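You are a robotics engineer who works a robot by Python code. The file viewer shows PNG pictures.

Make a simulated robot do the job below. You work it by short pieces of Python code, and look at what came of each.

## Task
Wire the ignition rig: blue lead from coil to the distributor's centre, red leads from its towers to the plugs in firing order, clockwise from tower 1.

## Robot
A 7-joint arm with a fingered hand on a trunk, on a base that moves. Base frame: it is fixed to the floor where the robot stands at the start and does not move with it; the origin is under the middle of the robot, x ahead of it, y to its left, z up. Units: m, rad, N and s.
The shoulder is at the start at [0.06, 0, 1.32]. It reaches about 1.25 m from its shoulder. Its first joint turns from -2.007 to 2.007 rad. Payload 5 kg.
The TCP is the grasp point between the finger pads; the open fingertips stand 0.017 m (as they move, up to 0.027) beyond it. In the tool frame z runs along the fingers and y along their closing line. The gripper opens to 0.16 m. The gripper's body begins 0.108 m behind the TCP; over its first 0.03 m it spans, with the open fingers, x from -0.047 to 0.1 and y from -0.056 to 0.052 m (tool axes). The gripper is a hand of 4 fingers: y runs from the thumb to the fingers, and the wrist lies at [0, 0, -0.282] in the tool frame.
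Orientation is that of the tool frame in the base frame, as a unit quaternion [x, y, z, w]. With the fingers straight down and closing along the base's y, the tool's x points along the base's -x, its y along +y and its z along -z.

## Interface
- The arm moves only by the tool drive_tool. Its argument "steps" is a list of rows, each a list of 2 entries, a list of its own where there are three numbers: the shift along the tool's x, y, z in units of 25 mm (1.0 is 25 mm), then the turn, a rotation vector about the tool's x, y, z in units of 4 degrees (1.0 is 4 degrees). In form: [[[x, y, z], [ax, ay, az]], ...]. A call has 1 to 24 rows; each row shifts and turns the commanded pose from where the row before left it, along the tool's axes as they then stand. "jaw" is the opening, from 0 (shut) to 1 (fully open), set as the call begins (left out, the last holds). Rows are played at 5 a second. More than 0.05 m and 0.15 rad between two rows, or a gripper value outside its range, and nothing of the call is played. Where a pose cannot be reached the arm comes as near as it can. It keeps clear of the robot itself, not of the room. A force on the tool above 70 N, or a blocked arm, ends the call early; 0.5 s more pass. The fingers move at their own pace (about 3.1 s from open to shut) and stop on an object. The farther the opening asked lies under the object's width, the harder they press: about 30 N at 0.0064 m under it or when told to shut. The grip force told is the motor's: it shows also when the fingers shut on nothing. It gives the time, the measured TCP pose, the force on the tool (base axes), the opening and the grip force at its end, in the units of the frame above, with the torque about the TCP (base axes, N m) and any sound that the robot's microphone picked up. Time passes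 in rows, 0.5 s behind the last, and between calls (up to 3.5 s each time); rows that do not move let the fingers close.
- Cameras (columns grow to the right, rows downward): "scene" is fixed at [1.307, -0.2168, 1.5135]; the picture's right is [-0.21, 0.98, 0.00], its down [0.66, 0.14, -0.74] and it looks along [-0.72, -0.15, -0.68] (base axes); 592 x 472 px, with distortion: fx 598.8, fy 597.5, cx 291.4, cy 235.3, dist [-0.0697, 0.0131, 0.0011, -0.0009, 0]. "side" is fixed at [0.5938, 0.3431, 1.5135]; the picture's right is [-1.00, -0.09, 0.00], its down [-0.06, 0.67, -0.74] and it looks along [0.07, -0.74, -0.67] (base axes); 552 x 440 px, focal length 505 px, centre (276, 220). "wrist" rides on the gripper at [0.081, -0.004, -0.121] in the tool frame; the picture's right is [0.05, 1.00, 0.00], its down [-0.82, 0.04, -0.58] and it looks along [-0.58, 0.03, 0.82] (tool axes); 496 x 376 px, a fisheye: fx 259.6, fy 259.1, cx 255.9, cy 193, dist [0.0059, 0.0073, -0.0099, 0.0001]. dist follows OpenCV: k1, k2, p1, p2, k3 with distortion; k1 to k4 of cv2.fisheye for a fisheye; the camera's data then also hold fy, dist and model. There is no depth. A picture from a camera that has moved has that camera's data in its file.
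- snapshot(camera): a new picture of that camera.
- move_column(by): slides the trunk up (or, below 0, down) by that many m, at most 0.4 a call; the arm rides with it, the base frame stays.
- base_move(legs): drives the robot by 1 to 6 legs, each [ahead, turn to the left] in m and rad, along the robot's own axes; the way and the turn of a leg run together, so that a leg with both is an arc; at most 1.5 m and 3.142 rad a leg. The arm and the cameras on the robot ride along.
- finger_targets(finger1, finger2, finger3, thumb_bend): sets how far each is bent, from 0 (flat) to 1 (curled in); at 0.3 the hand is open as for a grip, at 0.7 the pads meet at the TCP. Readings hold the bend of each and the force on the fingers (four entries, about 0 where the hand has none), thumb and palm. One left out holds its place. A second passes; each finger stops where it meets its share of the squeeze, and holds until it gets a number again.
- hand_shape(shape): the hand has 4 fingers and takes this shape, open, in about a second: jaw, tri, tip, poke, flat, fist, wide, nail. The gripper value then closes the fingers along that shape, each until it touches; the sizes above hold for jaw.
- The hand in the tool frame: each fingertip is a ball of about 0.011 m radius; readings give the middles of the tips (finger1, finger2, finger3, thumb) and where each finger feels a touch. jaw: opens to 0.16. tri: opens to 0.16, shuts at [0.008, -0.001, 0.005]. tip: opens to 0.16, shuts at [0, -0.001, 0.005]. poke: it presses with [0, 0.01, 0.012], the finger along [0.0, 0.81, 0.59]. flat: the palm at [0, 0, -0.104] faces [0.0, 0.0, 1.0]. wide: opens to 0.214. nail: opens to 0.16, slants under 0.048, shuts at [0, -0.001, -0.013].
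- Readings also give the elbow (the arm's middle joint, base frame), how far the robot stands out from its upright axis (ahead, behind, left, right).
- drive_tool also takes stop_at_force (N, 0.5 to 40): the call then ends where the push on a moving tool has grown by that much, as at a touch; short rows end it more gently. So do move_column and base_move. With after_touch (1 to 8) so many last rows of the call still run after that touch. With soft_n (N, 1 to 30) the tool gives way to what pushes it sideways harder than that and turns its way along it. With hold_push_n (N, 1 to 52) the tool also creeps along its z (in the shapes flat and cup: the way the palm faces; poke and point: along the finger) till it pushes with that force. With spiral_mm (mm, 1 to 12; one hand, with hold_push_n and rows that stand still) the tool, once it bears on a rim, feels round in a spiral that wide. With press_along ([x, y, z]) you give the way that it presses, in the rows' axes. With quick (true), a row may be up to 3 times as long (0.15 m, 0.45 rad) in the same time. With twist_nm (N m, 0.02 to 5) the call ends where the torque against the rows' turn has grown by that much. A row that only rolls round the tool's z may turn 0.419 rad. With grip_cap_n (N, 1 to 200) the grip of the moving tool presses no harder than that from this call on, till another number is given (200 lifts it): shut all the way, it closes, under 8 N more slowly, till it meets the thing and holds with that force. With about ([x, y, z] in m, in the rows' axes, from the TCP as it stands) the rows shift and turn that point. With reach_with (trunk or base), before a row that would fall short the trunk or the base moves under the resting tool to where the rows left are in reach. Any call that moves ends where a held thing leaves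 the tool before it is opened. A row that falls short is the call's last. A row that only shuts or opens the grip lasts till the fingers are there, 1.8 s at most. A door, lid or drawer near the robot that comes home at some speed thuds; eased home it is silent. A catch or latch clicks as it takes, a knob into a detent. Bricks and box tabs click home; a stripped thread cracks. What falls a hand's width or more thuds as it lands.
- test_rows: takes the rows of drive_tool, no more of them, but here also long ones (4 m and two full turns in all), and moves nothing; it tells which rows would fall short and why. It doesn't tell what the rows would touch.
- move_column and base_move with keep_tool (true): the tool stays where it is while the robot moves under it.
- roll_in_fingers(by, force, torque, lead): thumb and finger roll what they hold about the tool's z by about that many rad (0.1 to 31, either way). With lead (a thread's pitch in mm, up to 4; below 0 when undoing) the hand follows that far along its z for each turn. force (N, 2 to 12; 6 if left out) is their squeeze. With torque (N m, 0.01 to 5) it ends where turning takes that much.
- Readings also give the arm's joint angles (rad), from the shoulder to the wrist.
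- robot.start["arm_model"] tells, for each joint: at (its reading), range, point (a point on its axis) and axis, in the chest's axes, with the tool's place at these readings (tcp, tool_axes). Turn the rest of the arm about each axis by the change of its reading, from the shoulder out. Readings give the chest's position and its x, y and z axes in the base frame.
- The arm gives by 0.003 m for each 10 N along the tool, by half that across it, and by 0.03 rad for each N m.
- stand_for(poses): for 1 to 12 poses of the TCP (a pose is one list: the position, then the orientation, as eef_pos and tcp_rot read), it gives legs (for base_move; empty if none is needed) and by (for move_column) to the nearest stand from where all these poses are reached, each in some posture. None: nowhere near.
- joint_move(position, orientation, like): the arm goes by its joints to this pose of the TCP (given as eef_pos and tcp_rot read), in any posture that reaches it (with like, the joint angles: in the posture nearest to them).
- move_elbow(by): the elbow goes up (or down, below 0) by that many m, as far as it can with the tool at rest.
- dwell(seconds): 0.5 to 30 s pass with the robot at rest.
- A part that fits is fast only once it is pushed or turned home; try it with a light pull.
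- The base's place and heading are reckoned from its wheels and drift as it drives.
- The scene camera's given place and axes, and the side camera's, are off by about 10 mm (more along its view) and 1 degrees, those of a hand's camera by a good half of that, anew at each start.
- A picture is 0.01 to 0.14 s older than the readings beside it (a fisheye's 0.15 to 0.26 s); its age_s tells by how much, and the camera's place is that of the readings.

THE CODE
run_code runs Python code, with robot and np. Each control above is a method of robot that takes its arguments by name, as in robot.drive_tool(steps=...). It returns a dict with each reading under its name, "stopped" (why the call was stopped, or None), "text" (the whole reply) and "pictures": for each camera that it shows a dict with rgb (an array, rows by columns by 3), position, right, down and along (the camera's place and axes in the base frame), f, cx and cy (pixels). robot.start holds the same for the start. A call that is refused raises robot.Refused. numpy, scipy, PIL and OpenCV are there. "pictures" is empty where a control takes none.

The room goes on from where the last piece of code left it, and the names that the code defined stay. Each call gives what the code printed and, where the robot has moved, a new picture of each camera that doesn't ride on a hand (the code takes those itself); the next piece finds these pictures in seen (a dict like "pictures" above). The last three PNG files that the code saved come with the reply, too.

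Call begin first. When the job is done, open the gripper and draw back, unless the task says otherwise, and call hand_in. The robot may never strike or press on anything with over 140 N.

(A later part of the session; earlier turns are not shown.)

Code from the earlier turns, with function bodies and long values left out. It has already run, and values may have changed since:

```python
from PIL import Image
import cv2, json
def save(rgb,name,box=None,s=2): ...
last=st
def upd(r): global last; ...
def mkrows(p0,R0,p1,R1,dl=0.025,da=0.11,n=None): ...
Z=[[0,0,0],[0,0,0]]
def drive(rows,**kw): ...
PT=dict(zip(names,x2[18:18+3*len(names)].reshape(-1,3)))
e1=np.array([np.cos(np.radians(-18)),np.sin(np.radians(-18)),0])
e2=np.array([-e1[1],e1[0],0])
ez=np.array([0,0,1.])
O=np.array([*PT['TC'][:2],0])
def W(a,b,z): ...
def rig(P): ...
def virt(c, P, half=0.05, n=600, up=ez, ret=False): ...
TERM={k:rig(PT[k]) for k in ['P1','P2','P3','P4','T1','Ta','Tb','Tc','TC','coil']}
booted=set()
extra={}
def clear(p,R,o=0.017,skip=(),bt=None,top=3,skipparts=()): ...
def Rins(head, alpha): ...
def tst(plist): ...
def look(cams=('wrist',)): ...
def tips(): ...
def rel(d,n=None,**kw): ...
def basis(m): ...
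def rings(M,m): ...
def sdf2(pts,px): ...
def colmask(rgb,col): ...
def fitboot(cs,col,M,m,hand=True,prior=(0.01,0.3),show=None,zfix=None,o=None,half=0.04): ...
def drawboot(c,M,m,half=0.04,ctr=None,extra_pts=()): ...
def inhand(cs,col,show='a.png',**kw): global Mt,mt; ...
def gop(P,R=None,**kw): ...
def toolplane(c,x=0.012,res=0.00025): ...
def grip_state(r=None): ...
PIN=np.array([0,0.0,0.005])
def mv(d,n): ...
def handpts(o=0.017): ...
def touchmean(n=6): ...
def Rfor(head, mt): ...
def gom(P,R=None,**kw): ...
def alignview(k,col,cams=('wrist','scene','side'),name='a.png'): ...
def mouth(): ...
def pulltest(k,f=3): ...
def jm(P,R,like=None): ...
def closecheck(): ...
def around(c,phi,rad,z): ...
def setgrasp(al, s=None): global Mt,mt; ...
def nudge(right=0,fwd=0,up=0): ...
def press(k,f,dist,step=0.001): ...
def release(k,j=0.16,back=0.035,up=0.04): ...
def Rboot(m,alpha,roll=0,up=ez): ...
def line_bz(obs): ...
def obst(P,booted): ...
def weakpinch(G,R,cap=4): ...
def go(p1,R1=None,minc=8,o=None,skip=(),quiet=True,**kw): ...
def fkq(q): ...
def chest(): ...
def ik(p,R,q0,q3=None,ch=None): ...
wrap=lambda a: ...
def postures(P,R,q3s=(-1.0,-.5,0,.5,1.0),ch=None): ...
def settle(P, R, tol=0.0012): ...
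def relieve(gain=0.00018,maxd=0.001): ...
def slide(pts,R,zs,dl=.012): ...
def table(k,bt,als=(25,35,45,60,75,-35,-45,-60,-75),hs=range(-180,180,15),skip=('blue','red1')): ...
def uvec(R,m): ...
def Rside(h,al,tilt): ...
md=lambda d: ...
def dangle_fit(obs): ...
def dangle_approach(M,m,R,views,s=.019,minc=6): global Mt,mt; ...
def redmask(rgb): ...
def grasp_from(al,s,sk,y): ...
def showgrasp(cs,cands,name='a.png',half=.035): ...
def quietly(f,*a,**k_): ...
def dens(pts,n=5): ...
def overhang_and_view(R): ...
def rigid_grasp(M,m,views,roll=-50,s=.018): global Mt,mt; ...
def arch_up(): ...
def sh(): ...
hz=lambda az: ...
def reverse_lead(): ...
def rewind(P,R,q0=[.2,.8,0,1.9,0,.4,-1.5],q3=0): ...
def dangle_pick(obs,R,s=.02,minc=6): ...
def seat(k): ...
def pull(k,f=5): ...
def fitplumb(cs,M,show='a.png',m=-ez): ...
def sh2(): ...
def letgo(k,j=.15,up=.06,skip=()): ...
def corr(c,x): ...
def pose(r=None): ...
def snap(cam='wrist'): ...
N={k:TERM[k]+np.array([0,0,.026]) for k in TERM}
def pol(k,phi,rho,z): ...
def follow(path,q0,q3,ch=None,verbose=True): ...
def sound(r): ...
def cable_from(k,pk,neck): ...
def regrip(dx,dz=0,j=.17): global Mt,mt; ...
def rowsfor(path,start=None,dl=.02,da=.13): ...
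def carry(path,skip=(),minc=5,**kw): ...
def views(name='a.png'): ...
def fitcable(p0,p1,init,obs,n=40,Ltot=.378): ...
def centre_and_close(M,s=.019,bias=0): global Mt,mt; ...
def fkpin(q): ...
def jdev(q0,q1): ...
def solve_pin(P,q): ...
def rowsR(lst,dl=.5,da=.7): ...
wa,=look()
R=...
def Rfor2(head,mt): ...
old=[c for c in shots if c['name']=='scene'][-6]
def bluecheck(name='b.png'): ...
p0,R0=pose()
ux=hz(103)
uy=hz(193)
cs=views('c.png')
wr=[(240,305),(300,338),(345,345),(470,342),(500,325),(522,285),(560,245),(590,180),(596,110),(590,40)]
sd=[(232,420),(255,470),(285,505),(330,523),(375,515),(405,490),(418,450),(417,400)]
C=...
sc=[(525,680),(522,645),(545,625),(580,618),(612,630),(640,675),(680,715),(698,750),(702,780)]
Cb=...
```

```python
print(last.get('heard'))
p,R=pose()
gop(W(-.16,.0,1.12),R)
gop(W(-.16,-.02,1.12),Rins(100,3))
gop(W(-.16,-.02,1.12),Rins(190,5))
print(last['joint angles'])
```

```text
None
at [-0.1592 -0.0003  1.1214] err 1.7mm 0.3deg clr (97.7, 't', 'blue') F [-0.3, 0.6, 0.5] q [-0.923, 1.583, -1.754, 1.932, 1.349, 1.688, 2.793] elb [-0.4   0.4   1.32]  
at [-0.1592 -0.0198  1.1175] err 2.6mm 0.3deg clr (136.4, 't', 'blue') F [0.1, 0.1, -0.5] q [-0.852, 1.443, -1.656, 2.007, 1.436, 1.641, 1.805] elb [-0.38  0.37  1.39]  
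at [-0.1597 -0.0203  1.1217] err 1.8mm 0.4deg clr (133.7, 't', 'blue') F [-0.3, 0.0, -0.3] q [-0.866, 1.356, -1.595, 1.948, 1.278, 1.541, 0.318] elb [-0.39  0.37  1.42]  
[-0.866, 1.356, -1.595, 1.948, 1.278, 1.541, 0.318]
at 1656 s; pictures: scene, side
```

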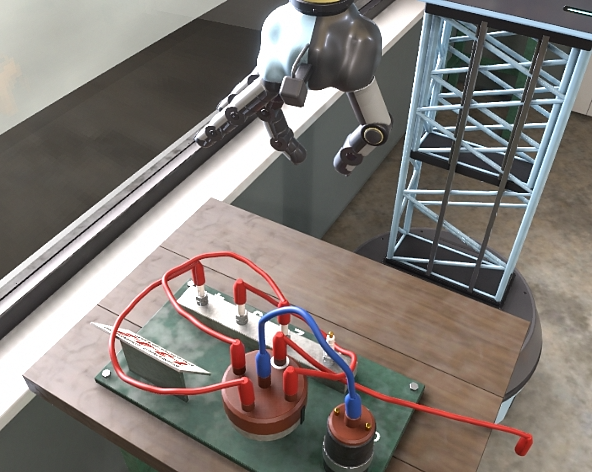

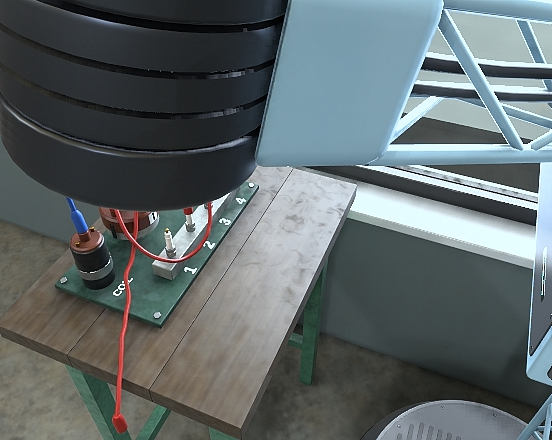

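```python
r=upd(robot.move_elbow(by=.29));print(r['joint angles'],rig(np.array(r['elbow'])),r['stopped'],r.get('heard'))
gop(W(-.15,.06,1.10),Rins(270,12))
gop(W(-.11,.18,1.02),Rins(-62,25));wa,=look()
R=Rins(-48,38);Gc=PT['coil']+.008*ez
gop(Gc-.05*hz(-48)+.012*ez,R);cs=look(('wrist','scene','side'))
Mb,mb=fitboot([wa]+cs[:2],'blue',PT['coil']-.012*ez,-ez+.12*hz(140),show='a.png',prior=(.004,.3))
print(rig(Mb)-TERM['coil'],rig(O+mb));save(cs[0]['rgb'],'b.png')
```

```text
[-0.478, 0.613, -0.703, 1.948, 0.476, 0.85, 0.904] [-0.4458  0.1459  1.7081] None None
at [-0.1497  0.0593  1.1016] err 1.8mm 0.1deg clr (38.9, 'i1', 'blue') F [0.6, -0.7, -0.4] q [-0.506, 0.571, -0.44, 1.981, 0.042, 0.66, 0.091] elb [-0.46  0.16  1.72]  
at [-0.107   0.1796  1.0208] err 3.1mm 0.2deg clr (30.7, 'i3', 'blue') F [-0.1, 0.5, 0.1] q [-0.799, 0.799, -0.485, 1.894, -0.204, 0.499, 0.145] elb [-0.45  0.29  1.64]  
at [-0.0355  0.152   0.9651] err 1.9mm 0.3deg clr (35.0, 'nail', 'coil') F [1.1, -0.6, 0.3] q [-0.911, 1.04, -0.658, 1.838, -0.36, 0.269, 0.176] elb [-0.44  0.36  1.54]  
[-0.0005 -0.0003 -0.0112] [-0.1984  0.0404 -0.9793]
at 1667 s; pictures: scene, side, a.png, b.png
```

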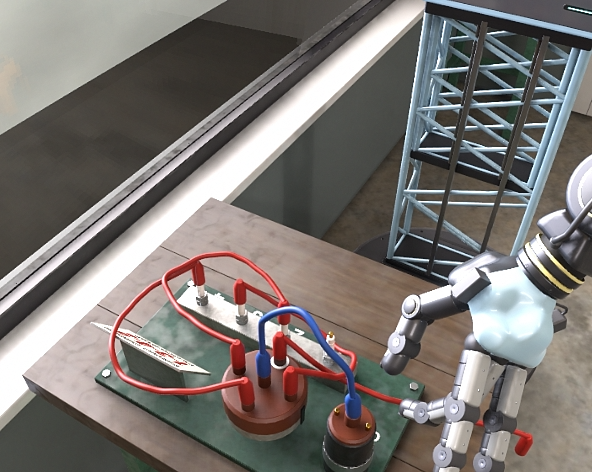

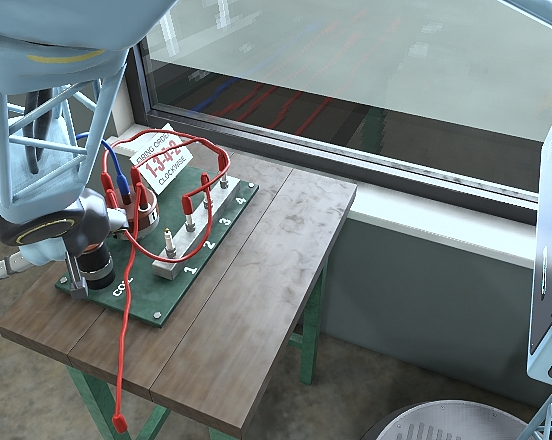

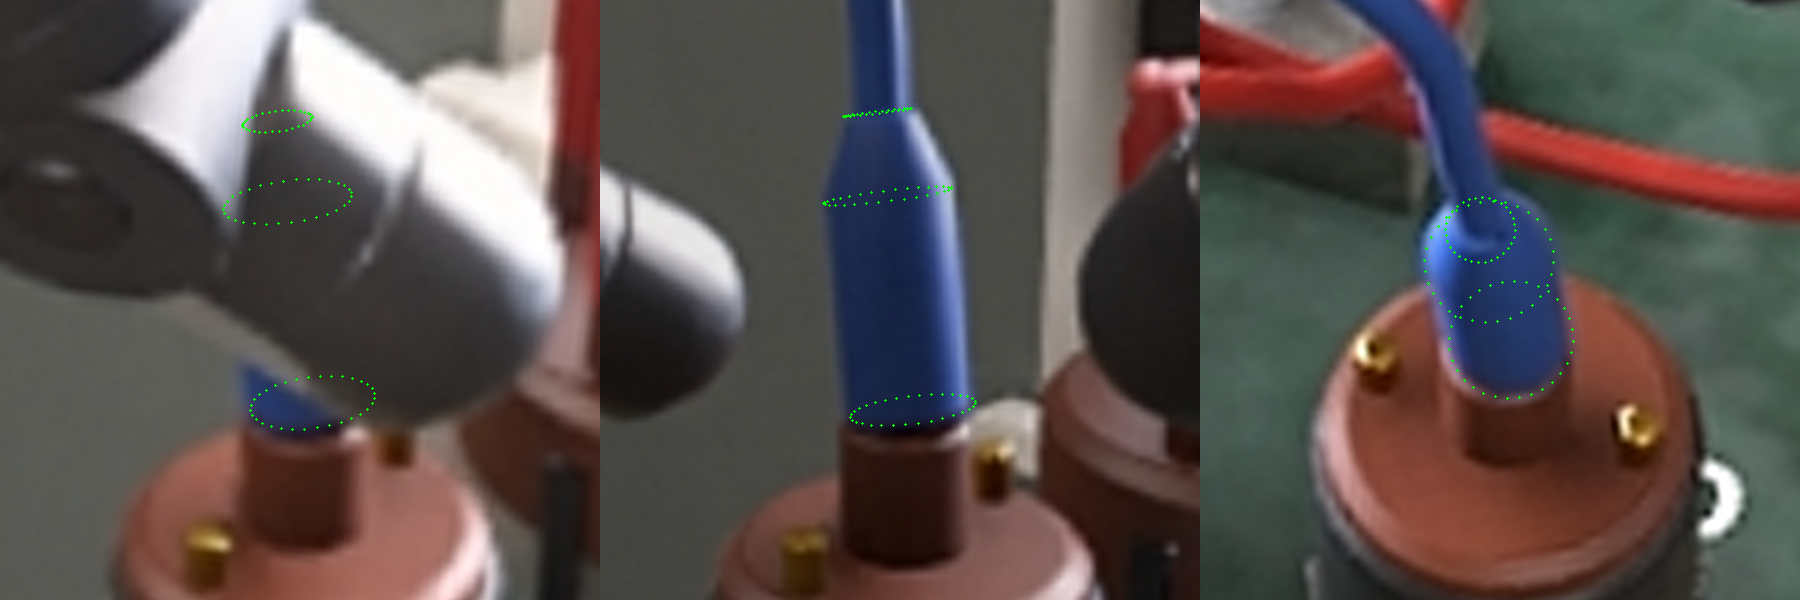

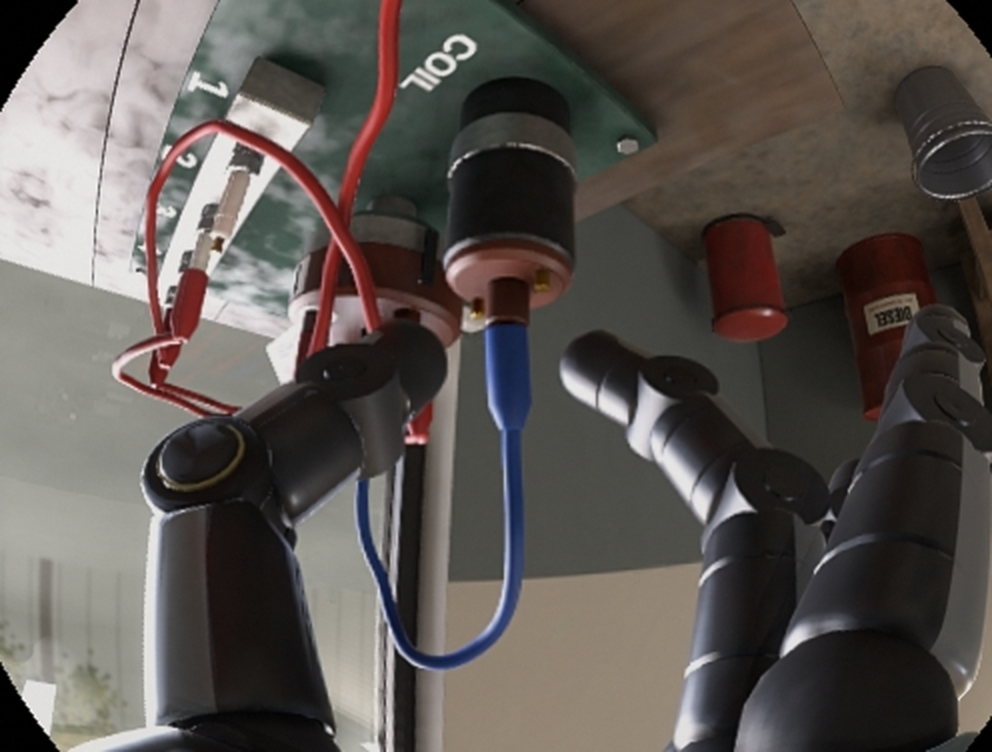

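```python
Gb=Mb-.02*mb
gop(Gb-.02*hz(-48)+.004*ez,R,skip=('coil','blue'),dl=.008,minc=3,stop_at_force=4)
gop(Gb,R,skip=('coil','blue'),dl=.005,minc=3,stop_at_force=4)
w=settle(Gb,R)
p,Rr=pose();Mt=Rr.T@(Mb-p);mt=Rr.T@mb
off=closecheck()
print(last['mean force'])
cs=look(('wrist','scene'));Image.fromarray(np.hstack([virt(c,PT['coil']+.008*ez,.04,600) for c in cs])).save('a.png')
```

```text
at [-0.0105  0.1296  0.9547] err 2.3mm 0.6deg clr (24.3, 'nail', 'cs') F [0.4, 0.5, 0.4] q [-0.845, 1.066, -0.644, 1.789, -0.365, 0.265, 0.154] elb [-0.42  0.35  1.53]  
at [0.0022 0.1123 0.9537] err 2.1mm 0.4deg clr (22.4, 'nail', 'cs') F [0.2, 0.6, 0.2] q [-0.81, 1.073, -0.644, 1.775, -0.374, 0.239, 0.138] elb [-0.41  0.34  1.53]  
  settle err [ 0.1  0.1 -0.6]
  t 1674.0 op 0.0122 F 5.7 [0.1, 5.8, 0.0, 0.1, 4.7, 0.0] tips [[30.2, 96.3, 4.5], [0.0, 16.1, 6.1], [-30.2, 97.9, 3.2], [-0.3, -19.8, 4.7]] touch [None, [1.8, 9.0, 3.2], None, [2.4, -8.8, 2.9]] 
touch mean [[1.9, 9.0, 3.8], [2.1, -9.1, 3.0]] sd 0.34 op 0.0122 ff [0.1, 5.6, 0.0, 0.0, 4.6, 0.1]
boot offset outward (mm) ~ -4.9
[1.2, 0.38, -0.14]
at 1678 s; pictures: scene, side, a.png
```

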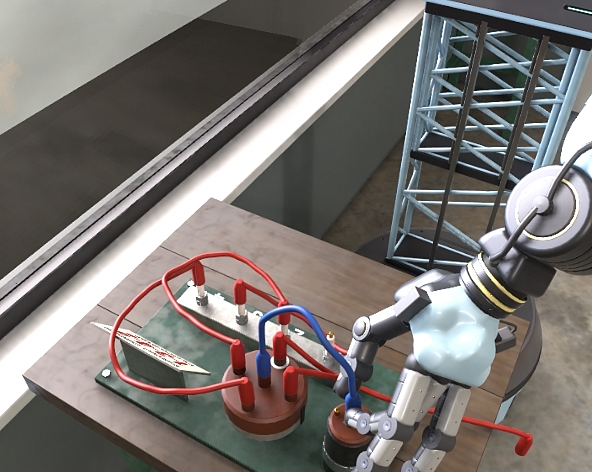

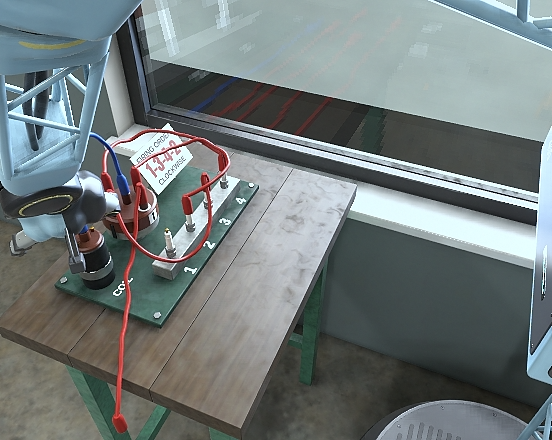

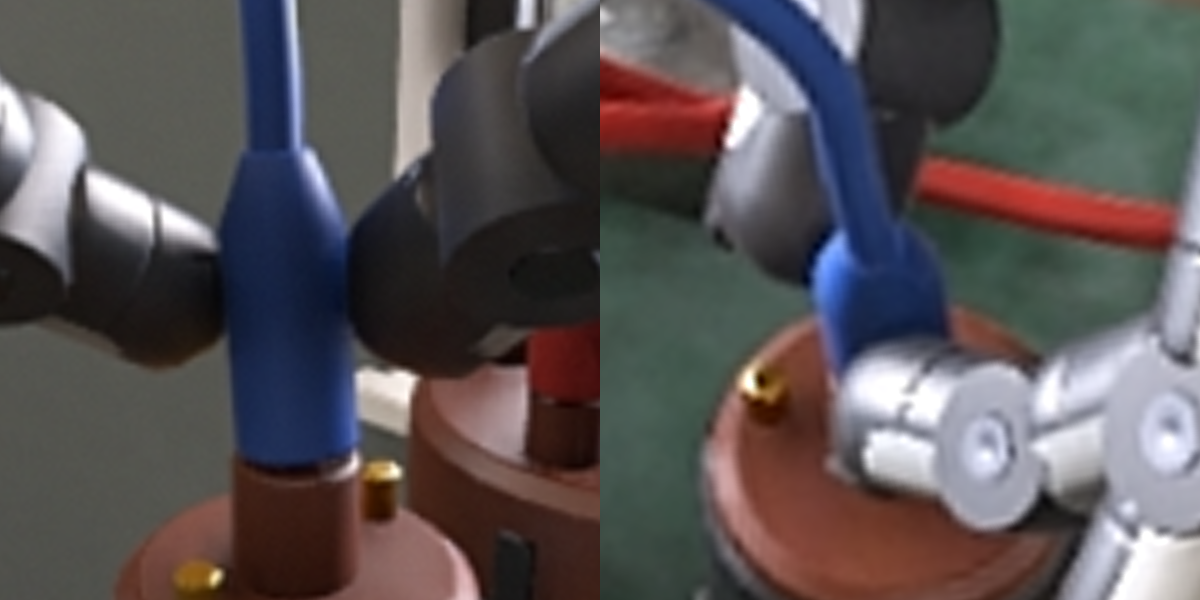

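```python
drive([Z]*2,jaw=.17);drive([Z]*2)
nudge(0,-3.8,0);drive([Z]*2)
off=closecheck();print(last['mean force'],rig(pose()[0]+pose()[1]@PIN)-TERM['coil'])
cs=look(('wrist','scene'));Image.fromarray(np.hstack([virt(c,PT['coil']+.008*ez,.04,600) for c in cs])).save('a.png')
```

```text
t 1683.5 op 0.0135 F 6.3 [0.0, 5.8, 0.0, 0.0, 5.2, 0.0] tips [[30.5, 98.9, 2.7], [0.2, 17.2, 6.6], [-30.3, 100.4, 2.4], [0.5, -20.0, 3.9]] touch [None, [-0.8, 8.6, 5.6], None, [-1.0, -8.8, 5.4]] 
touch mean [[-1.1, 7.9, 6.1], [-0.8, -8.9, 5.0]] sd 0.26 op 0.0135 ff [0.0, 5.8, 0.1, 0.1, 5.3, 0.0]
boot offset outward (mm) ~ 2.3
[0.55, 0.03, 0.11] [0.0009 0.0008 0.009 ]
at 1687 s; pictures: scene, side, a.png
```

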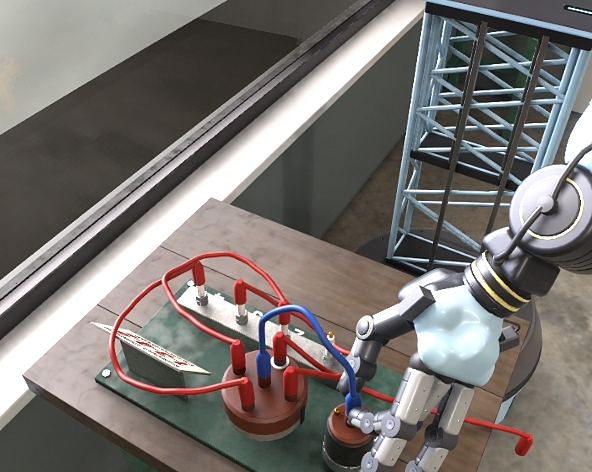

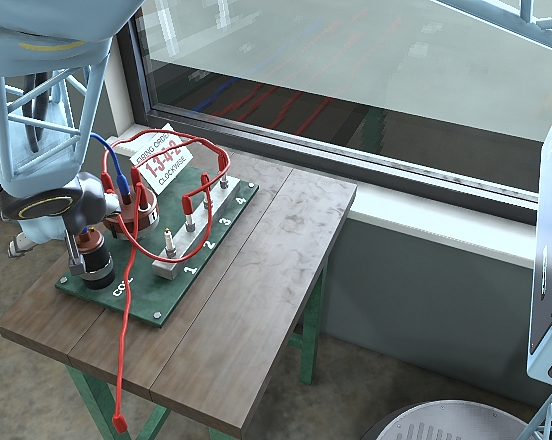

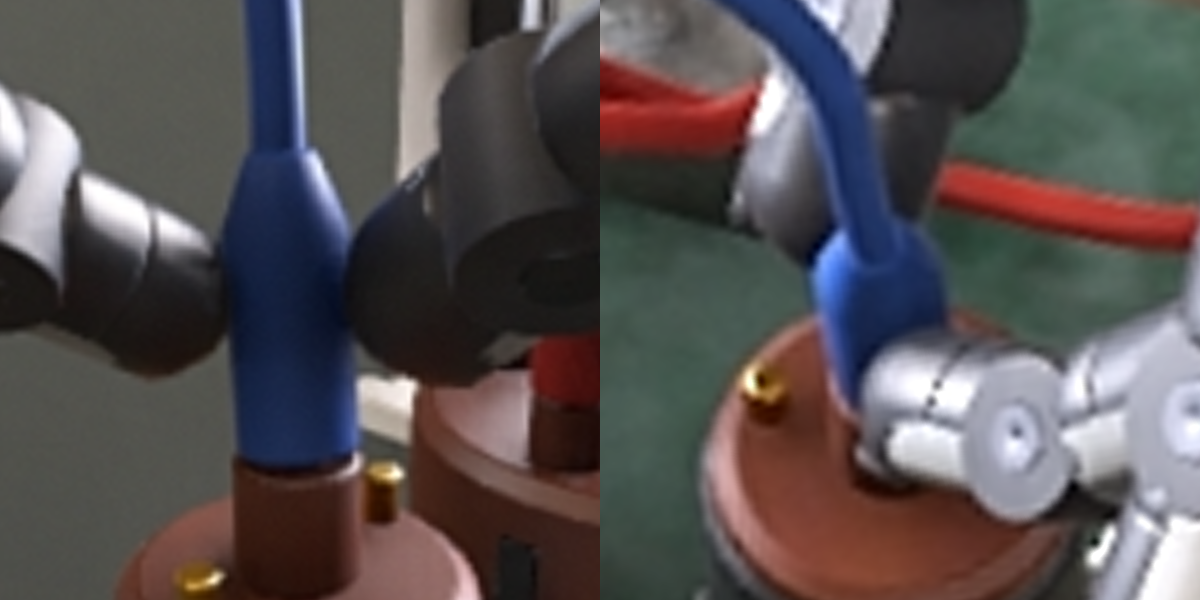

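```python
drive([Z]*2,jaw=.17);drive([Z]*2)
nudge(0,1.3,0);drive([Z]*2)
off=closecheck()
drive([Z]*3,jaw=0,grip_cap_n=22);grip_state()
nudge(.9,-2.2,-.6)
r=upd(robot.dwell(seconds=.8));print(r['mean force'],r.get('heard'),rig(pose()[0]+pose()[1]@PIN)-TERM['coil'])
cs=look(('wrist','scene'));Image.fromarray(np.hstack([virt(c,PT['coil']+.008*ez,.04,600) for c in cs]+[virt(old,PT['coil']+.008*ez,.04,600)])).save('a.png')
```

```text
t 1692.6 op 0.0135 F 5.5 [0.1, 5.3, 0.0, 0.0, 5.2, 0.0] tips [[30.0, 94.2, 3.8], [-0.3, 16.6, 6.5], [-30.5, 108.2, -0.4], [-0.1, -19.6, 4.5]] touch [None, [0.1, 7.7, 5.7], None, [-0.4, -9.4, 4.7]] 
touch mean [[-0.1, 8.1, 5.8], [0.1, -8.9, 5.4]] sd 0.3 op 0.0135 ff [0.0, 5.4, 0.0, 0.0, 5.3, 0.1]
boot offset outward (mm) ~ 1.0
  t 1696.5 op 0.0119 F 22.1 [0.0, 19.2, 0.1, 0.0, 19.4, 0.1] tips [[30.5, 95.5, 3.8], [0.4, 16.0, 5.7], [-30.1, 106.1, -1.9], [-0.4, -19.3, 3.7]] touch [None, [-0.3, 9.3, 5.9], None, [0.3, -9.4, 5.4]] 
[2.54, -2.08, 0.34] None [ 0.0013 -0.0007  0.0081]
at 1698 s; pictures: scene, side, a.png
```

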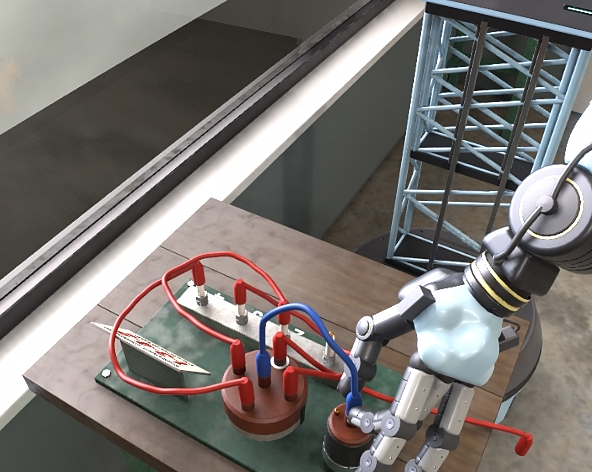

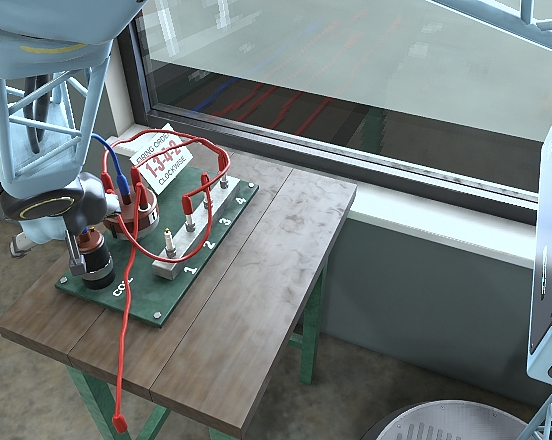

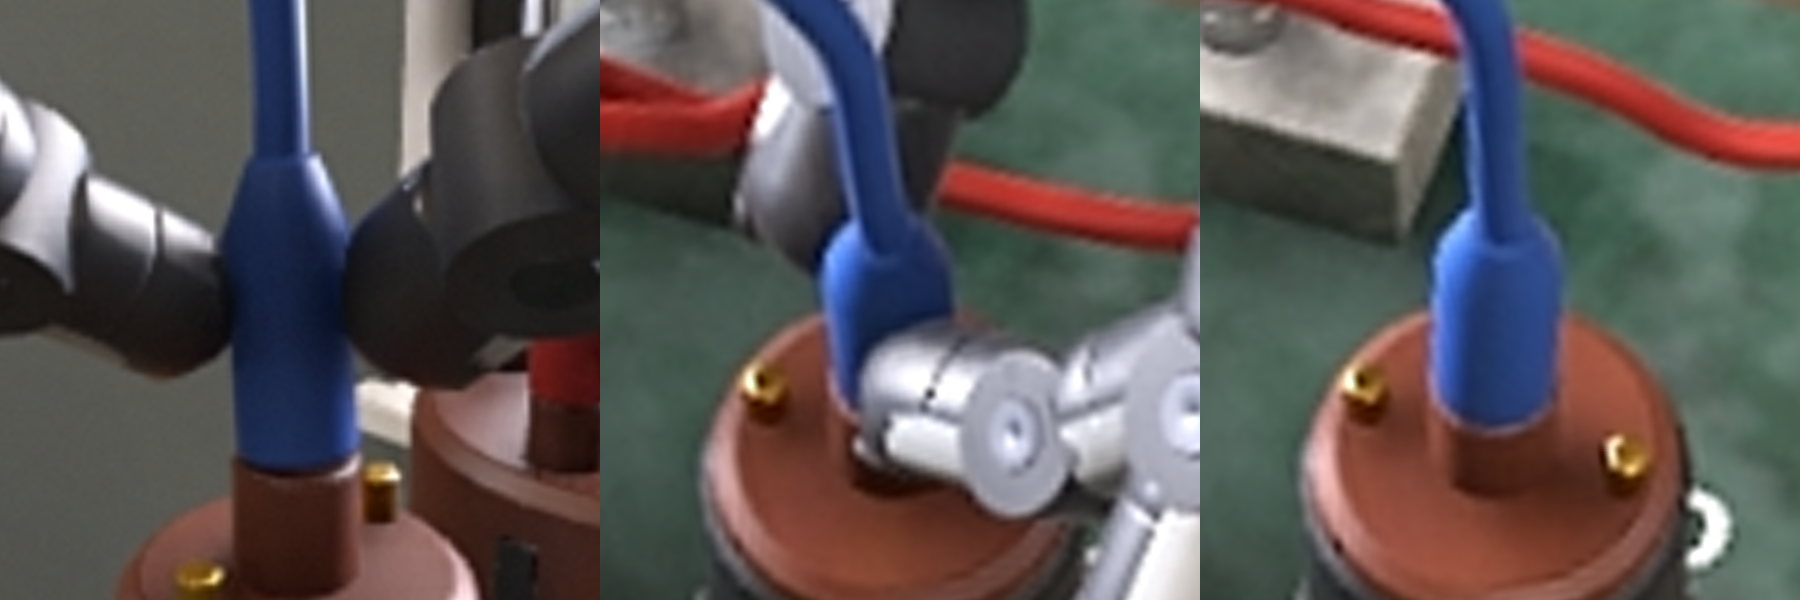

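```python
nudge(1.0,-1.6,-.6)
r=upd(robot.dwell(seconds=.8));print(r['mean force'],r.get('heard'))
p,Rr=pose();Mt=Rr.T@(p+Rr@PIN-.0195*ez-p);mt=Rr.T@(-ez)
r=press('coil',12,.008,.0005)
r=upd(robot.dwell(seconds=.8));print(r['mean force'],r.get('heard'))
cs=look(('wrist','scene'));Image.fromarray(np.hstack([virt(c,PT['coil']+.008*ez,.04,600) for c in cs]+[virt(old,PT['coil']+.008*ez,.04,600)])).save('a.png')
```

```text
[4.55, -3.18, 1.8] None
press 12 mouth-PT [  1.   -0.3 -12.4] F [2.3, -3.6, 2.5] T [-0.04, -0.07, 0.03] ff [0.0, 21.0, 0.0, 0.0, 20.3, 0.0] HEARD None | stopped in row 15: the force on the tool
[2.68, -3.55, 2.58] None
at 1705 s; pictures: scene, side, a.png
```

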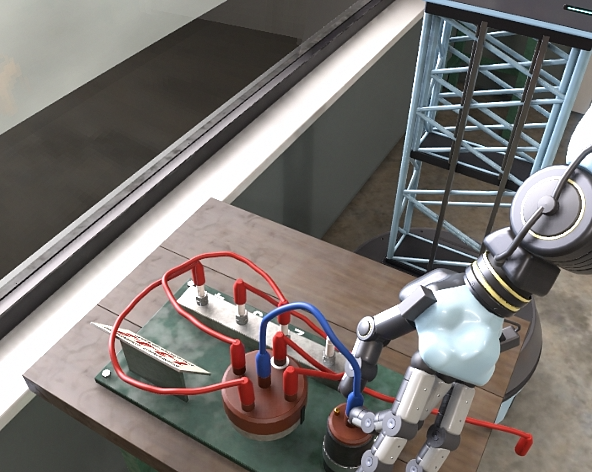

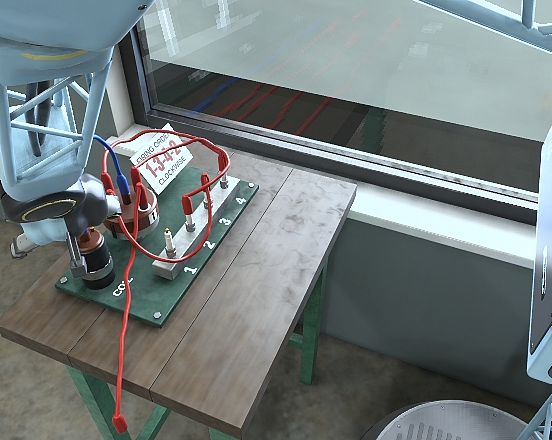

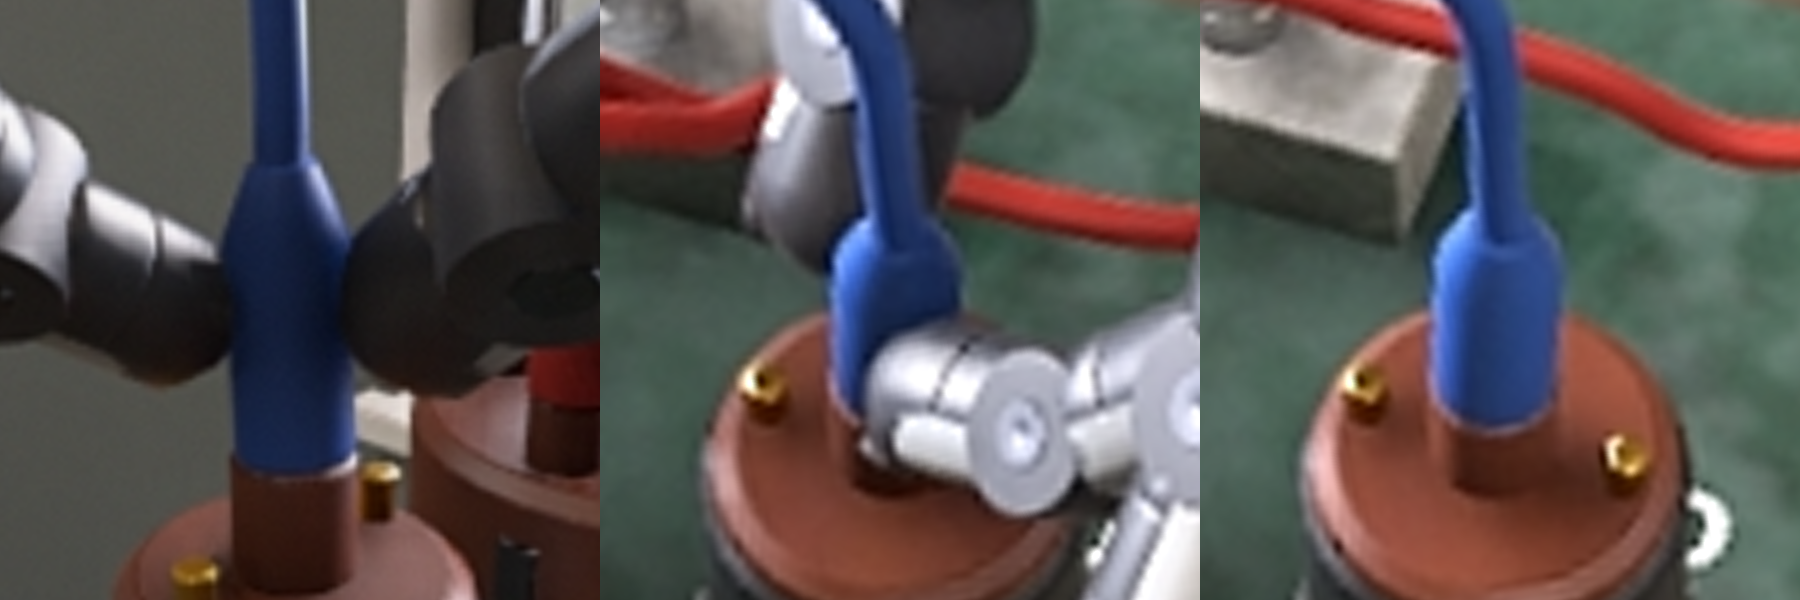

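```python
relieve(gain=.0001)
pull('coil')
drive([Z]*2,jaw=.2);drive([Z]*3);grip_state()
p,Rr=pose()
go(p-.05*hz(-48)+.012*ez,Rr,skip=('coil','blue'),dl=.008,minc=2,stop_at_force=5)
cs=look(('wrist','scene'));Image.fromarray(np.hstack([virt(c,PT['coil']+.008*ez,.04,600) for c in cs]+[virt(old,PT['coil']+.008*ez,.04,600)])).save('a.png')
table('P1',booted,als=(5,10,20,30,-10,-20),skip=('red1',))
```

```text
side force [ 2.7 -3.4  3.4] shift [ 0.27 -0.34  0.  ]
pull from Fz 2.82 : rose 5.7 stopped [3.6, -3.5, -0.8] None
reseat [ 1.5  1.6 -7. ] None
  t 1715.7 op 0.0326 F 0.1 [0.0, 0.0, 0.0, 0.1, 0.0, 0.0] tips [[29.7, 123.0, -12.6], [-0.1, 26.1, 6.2], [-30.4, 122.7, -12.7], [-0.1, -28.3, 3.6]] touch [] 
at [-0.036   0.1521  0.9698] err 2.7mm 0.0deg clr (25.1, 'nail', 'cs') F [0.0, 0.1, 0.3] q [-0.927, 1.042, -0.675, 1.847, -0.354, 0.257, 0.185] elb [-0.45  0.37  1.54]  
P1 booted ['P2', 'P3', 'P4', 'T1', 'TC', 'Ta', 'Tb', 'Tc', 'coil']
      -180 -165 -150 -135 -120 -105  -90  -75  -60  -45  -30  -15    0   15   30   45   60   75   90  105  120  135  150  165
   5     .   -2    .    .    .    .    .    .    .    .    .   10    4    6   15   11    0    0   10   20   19    9    .    .
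  10     .    0    .    .    .    .    .    .    .    .    .   12    4    4   11   14    2   -2    6   19   19    7    .    .
  20     .    .    .    .    .    .    .    .    .    .   -1   14    7    0    4   15    8    .   -1    8   15    4    .    .
  30     .    .    .    .    .    .    .    .    .    .    3   18   10   -1    .    6   12    0    .    .    7    .    .    .
 -10     4   13   11    0   -1    9   19   19   19   16    .    0    .    .    1    .    .    .    .    .    .    .    .    4
 -20     4    5    2    .    3   15   16   17   18   16    .    2    .    .    4    .    .    .    .    .    .    .    .    0
at 1719 s; pictures: scene, side, a.png
```

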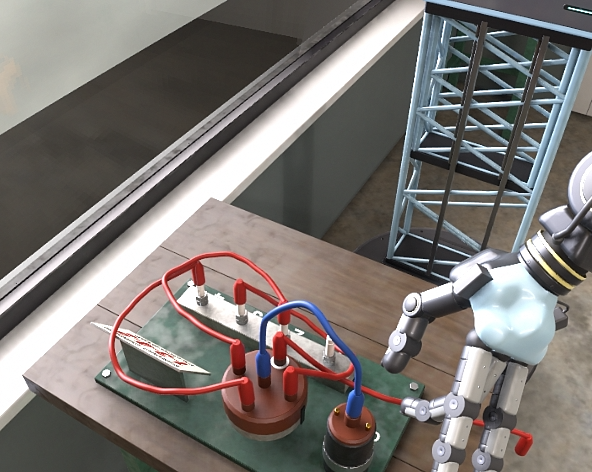

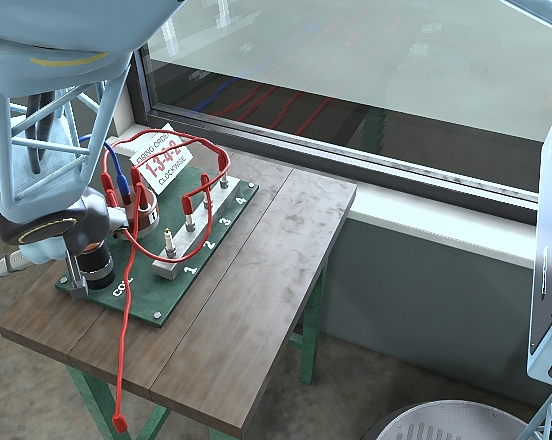

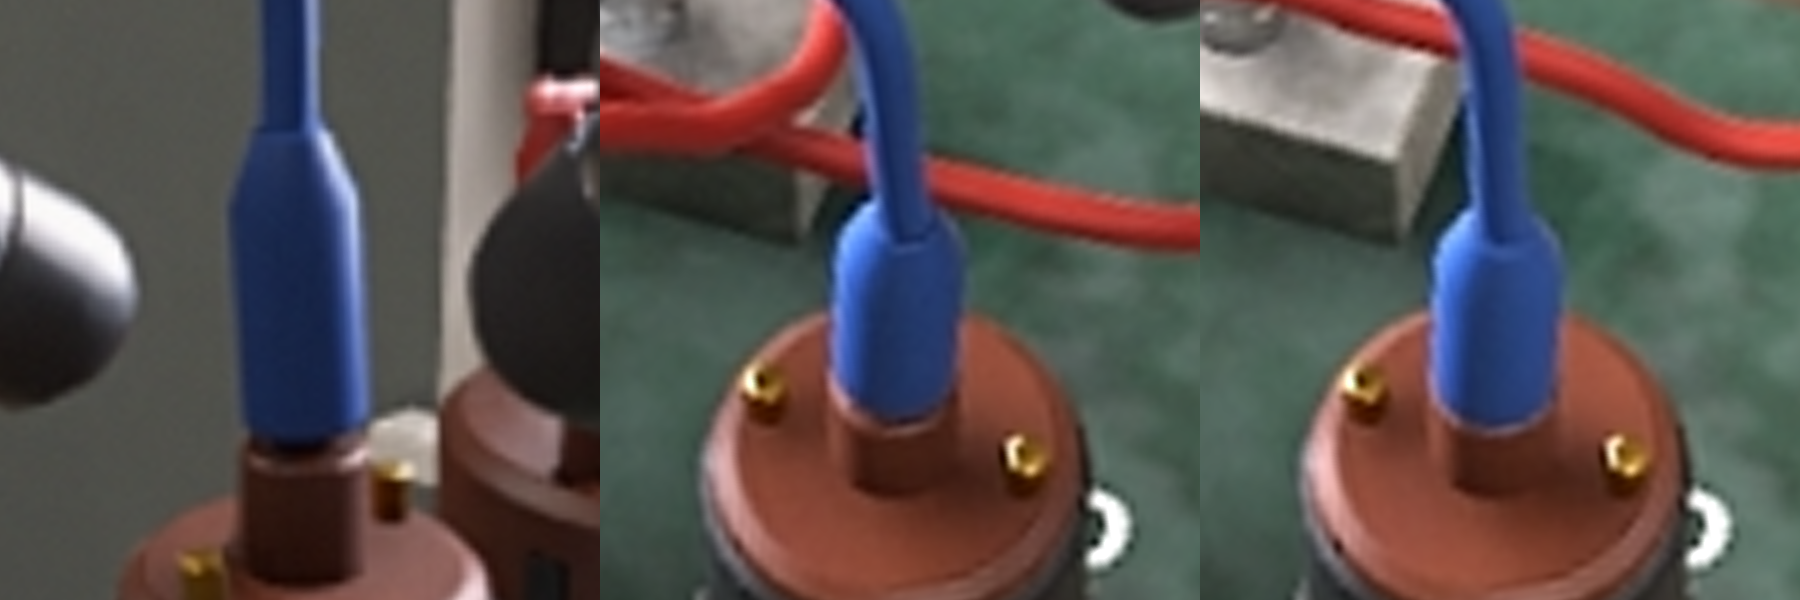

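```python
Gb=PT['coil']+.001*e1-.0003*e2+.0095*ez
gop(Gb-.02*hz(-48)+.004*ez,R,skip=('coil','blue'),dl=.008,minc=3,stop_at_force=4)
gop(Gb,R,skip=('coil','blue'),dl=.005,minc=3,stop_at_force=4)
w=settle(Gb,R)
p,Rr=pose();Mt=PIN+Rr.T@(-.02*ez);mt=Rr.T@(-ez)
off=closecheck();print(last['mean force'],rig(pose()[0]+pose()[1]@PIN)-TERM['coil'])
cs=look(('wrist','scene'));Image.fromarray(np.hstack([virt(c,PT['coil']+.008*ez,.04,600) for c in cs])).save('a.png')
```

```text
at [-0.0126  0.1288  0.9548] err 2.9mm 0.3deg clr (25.2, 'nail', 'cs') F [-0.6, -0.6, 0.1] q [-0.848, 1.063, -0.648, 1.798, -0.363, 0.251, 0.148] elb [-0.42  0.35  1.53]  
at [0.0012 0.1157 0.9541] err 1.4mm 0.4deg clr (22.2, 'nail', 'cs') F [0.1, 0.3, -0.3] q [-0.822, 1.073, -0.649, 1.775, -0.37, 0.25, 0.138] elb [-0.41  0.34  1.52]  
  settle err [-1.6 -1.9  0.3]
  t 1727.3 op 0.0133 F 6.1 [0.0, 5.1, 0.1, 0.0, 5.1, 0.0] tips [[29.7, 94.5, 3.7], [-0.2, 17.9, 6.9], [-29.5, 95.4, 4.2], [-0.2, -18.2, 3.6]] touch [None, [0.8, 9.9, 5.5], None, [2.4, -7.8, 3.9]] 
touch mean [[1.1, 10.1, 5.0], [2.0, -8.2, 4.1]] sd 0.39 op 0.0133 ff [0.0, 5.1, 0.1, 0.0, 5.1, 0.0]
boot offset outward (mm) ~ -2.9
[-0.16, -0.82, -0.14] [ 0.0019 -0.0008  0.0104]
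at 1731 s; pictures: scene, side, a.png
```

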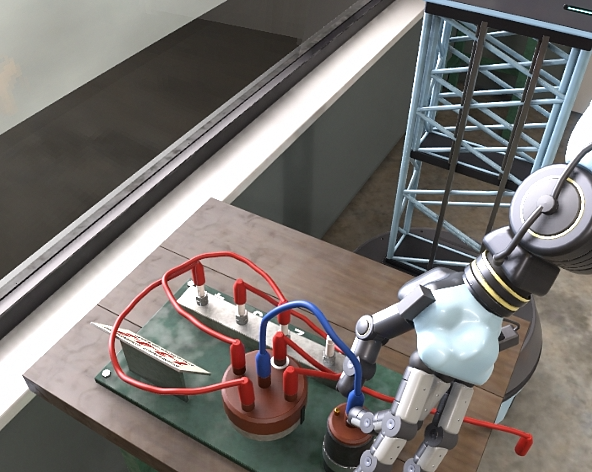

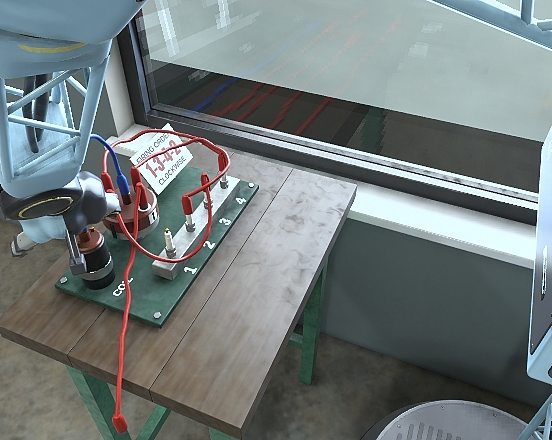

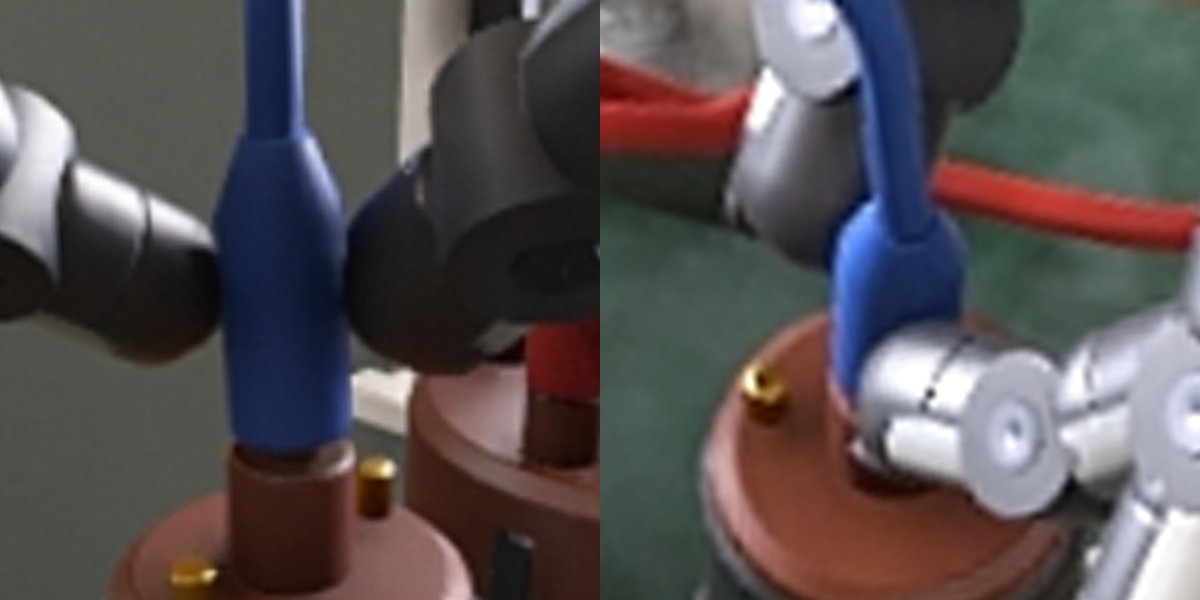

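```python
drive([Z]*2,jaw=.17);drive([Z]*2)
nudge(0.4,-1.6,0);drive([Z]*2)
off=closecheck()
drive([Z]*3,jaw=0,grip_cap_n=25);grip_state()
relieve()
for f in(12,16,20):
    r=press('coil',f,.014,.0006)
    cs=look(('wrist',));
    if r.get('heard'):break
    relieve()
cs=look(('wrist','scene'));Image.fromarray(np.hstack([virt(c,PT['coil']+.008*ez,.04,600) for c in cs])).save('a.png')
```

```text
t 1737.2 op 0.0125 F 6.0 [0.0, 6.1, 0.0, 0.1, 5.0, 0.0] tips [[29.7, 97.0, 4.7], [-0.1, 18.5, 5.6], [-28.9, 105.3, -0.4], [0.3, -18.0, 4.3]] touch [None, [0.8, 9.4, 5.5], None, [0.0, -8.3, 4.8]] 
touch mean [[0.3, 10.1, 6.1], [-0.2, -7.8, 5.1]] sd 0.36 op 0.0125 ff [0.0, 6.1, 0.0, 0.0, 5.0, 0.0]
boot offset outward (mm) ~ 0.7
  t 1741.3 op 0.0117 F 24.7 [0.0, 23.3, 0.0, 0.0, 22.3, 0.0] tips [[29.3, 95.4, 4.6], [0.5, 17.1, 5.3], [-30.5, 103.7, 1.0], [-0.1, -17.7, 4.1]] touch [None, [0.7, 10.2, 6.1], None, [-0.4, -7.9, 3.9]] 
  side force [ 1.1 -0.5  0.1] shift [ 0.2 -0.1  0. ]
press 12 mouth-PT [ -0.6   0.3 -14.2] F [-0.7, -0.6, 3.2] T [0.0, -0.03, -0.02] ff [0.1, 25.0, 0.0, 0.0, 25.9, 0.0] HEARD None | stopped in row 16: the force on the tool
  side force [-0.1 -1.1  2.2] shift [-0.02 -0.2   0.  ]
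press 16 mouth-PT [ -0.6   0.3 -14.6] F [-0.6, -1.5, 2.9] T [0.0, -0.03, -0.05] ff [0.0, 26.0, 0.1, 0.0, 26.8, 0.0] HEARD None | stopped in row 14: the force on the tool
  side force [ 0.1 -1.8  3.3] shift [ 0.01 -0.32  0.  ]
press 20 mouth-PT [ -0.8  -0.5 -14.5] F [-1.5, -2.1, 6.4] T [0.0, -0.03, -0.05] ff [0.1, 25.7, 0.1, 0.0, 28.0, 0.0] HEARD None | stopped in row 14: the force on the tool
  side force [-0.6 -1.   5.7] shift [-0.1  -0.19  0.  ]
at 1758 s; pictures: scene, side, a.png
```

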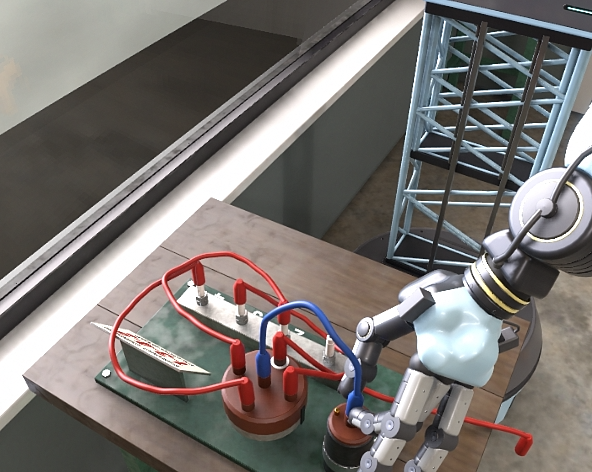

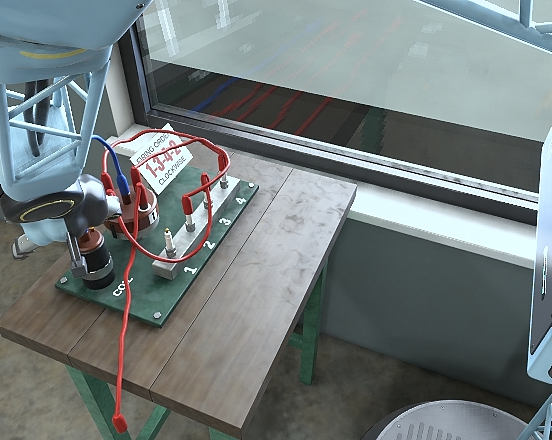

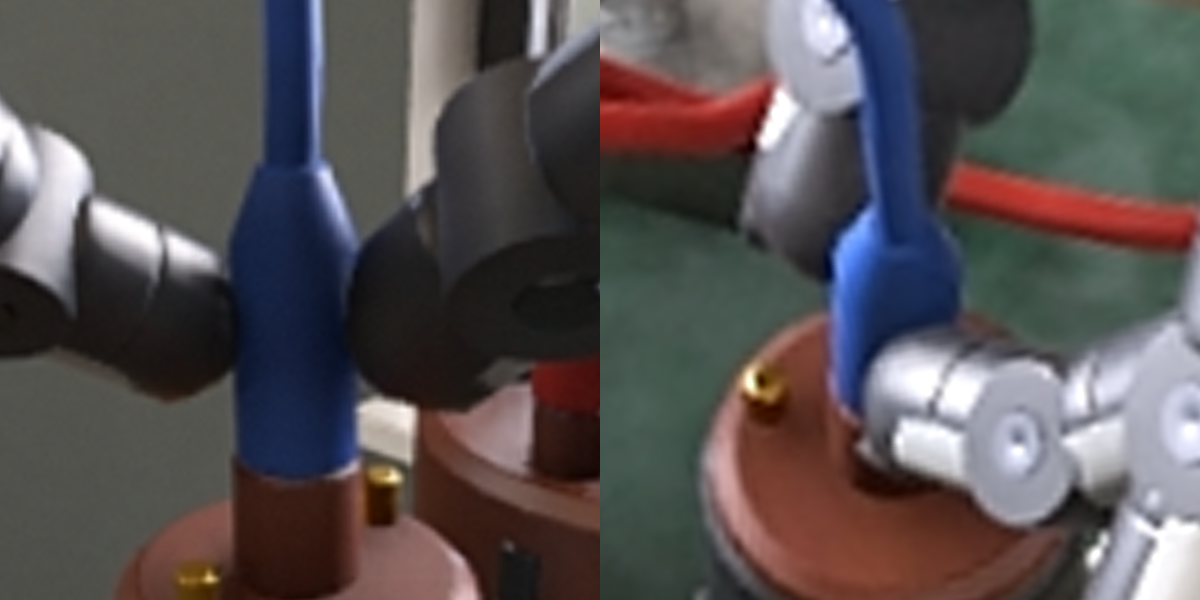

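```python
ims=[]
for i in range(10):
    p,Rr=pose();drive(mkrows(p,Rr,p+.0005*ez,Rr,n=1)+[Z]*2)
    r=upd(robot.dwell(seconds=.5));f=r['mean force'];c=snap()
    print(i,round(mouth()[2]*1000-PT['coil'][2]*1000,1),f,r.get('heard'))
    im=virt(c,PT['coil']-.008*ez,.016,240);cv2.putText(im,f'{f[2]:.1f}',(5,20),0,.7,(255,255,0),2);ims.append(im)
    if f[2]<-4:break
Image.fromarray(np.hstack(ims)).save('a.png')
```

```text
0 -14.4 [-0.33, -1.05, 3.6] None
1 -14.3 [-0.2, -0.79, 1.18] None
2 -14.3 [-0.44, -0.84, 1.25] None
3 -14.1 [-1.07, -0.63, -0.26] None
4 -14.2 [0.38, 1.42, -0.28] None
5 -13.9 [-1.39, 1.36, -3.06] None
6 -13.8 [-1.87, 1.45, -2.82] None
7 -13.8 [-1.43, 1.42, -3.38] None
8 -12.8 [-2.3, 1.67, -2.81] None
9 -11.7 [-0.02, 2.14, -2.99] None
at 1771 s; pictures: scene, side
```

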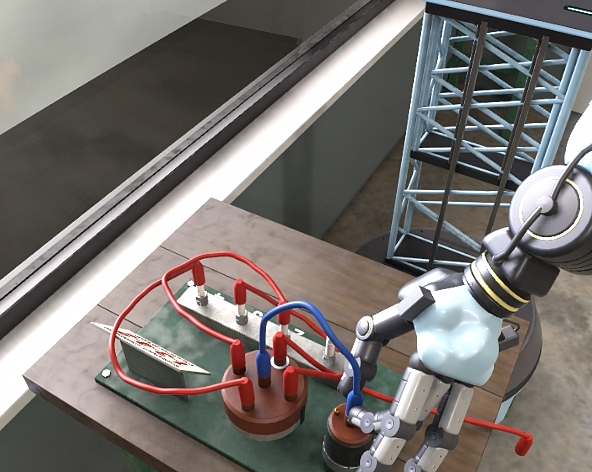

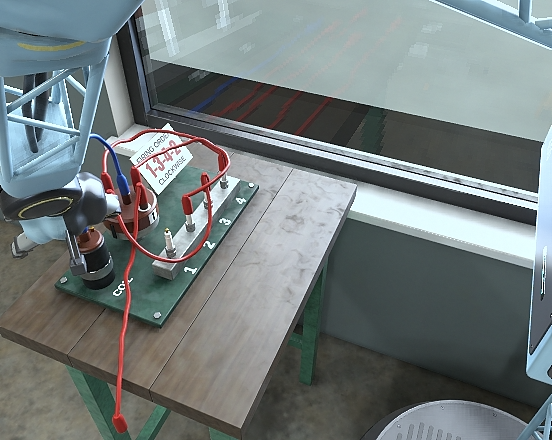

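View /tmp/a.png

```text
The path /tmp/a.png does not exist. Please provide a valid path.
```

```python
Image.fromarray(np.vstack([np.hstack(ims[:5]),np.hstack(ims[5:10])])).resize((1800,720),Image.LANCZOS).save('a.png')
```

```text
at 1771 s; pictures: a.png
```

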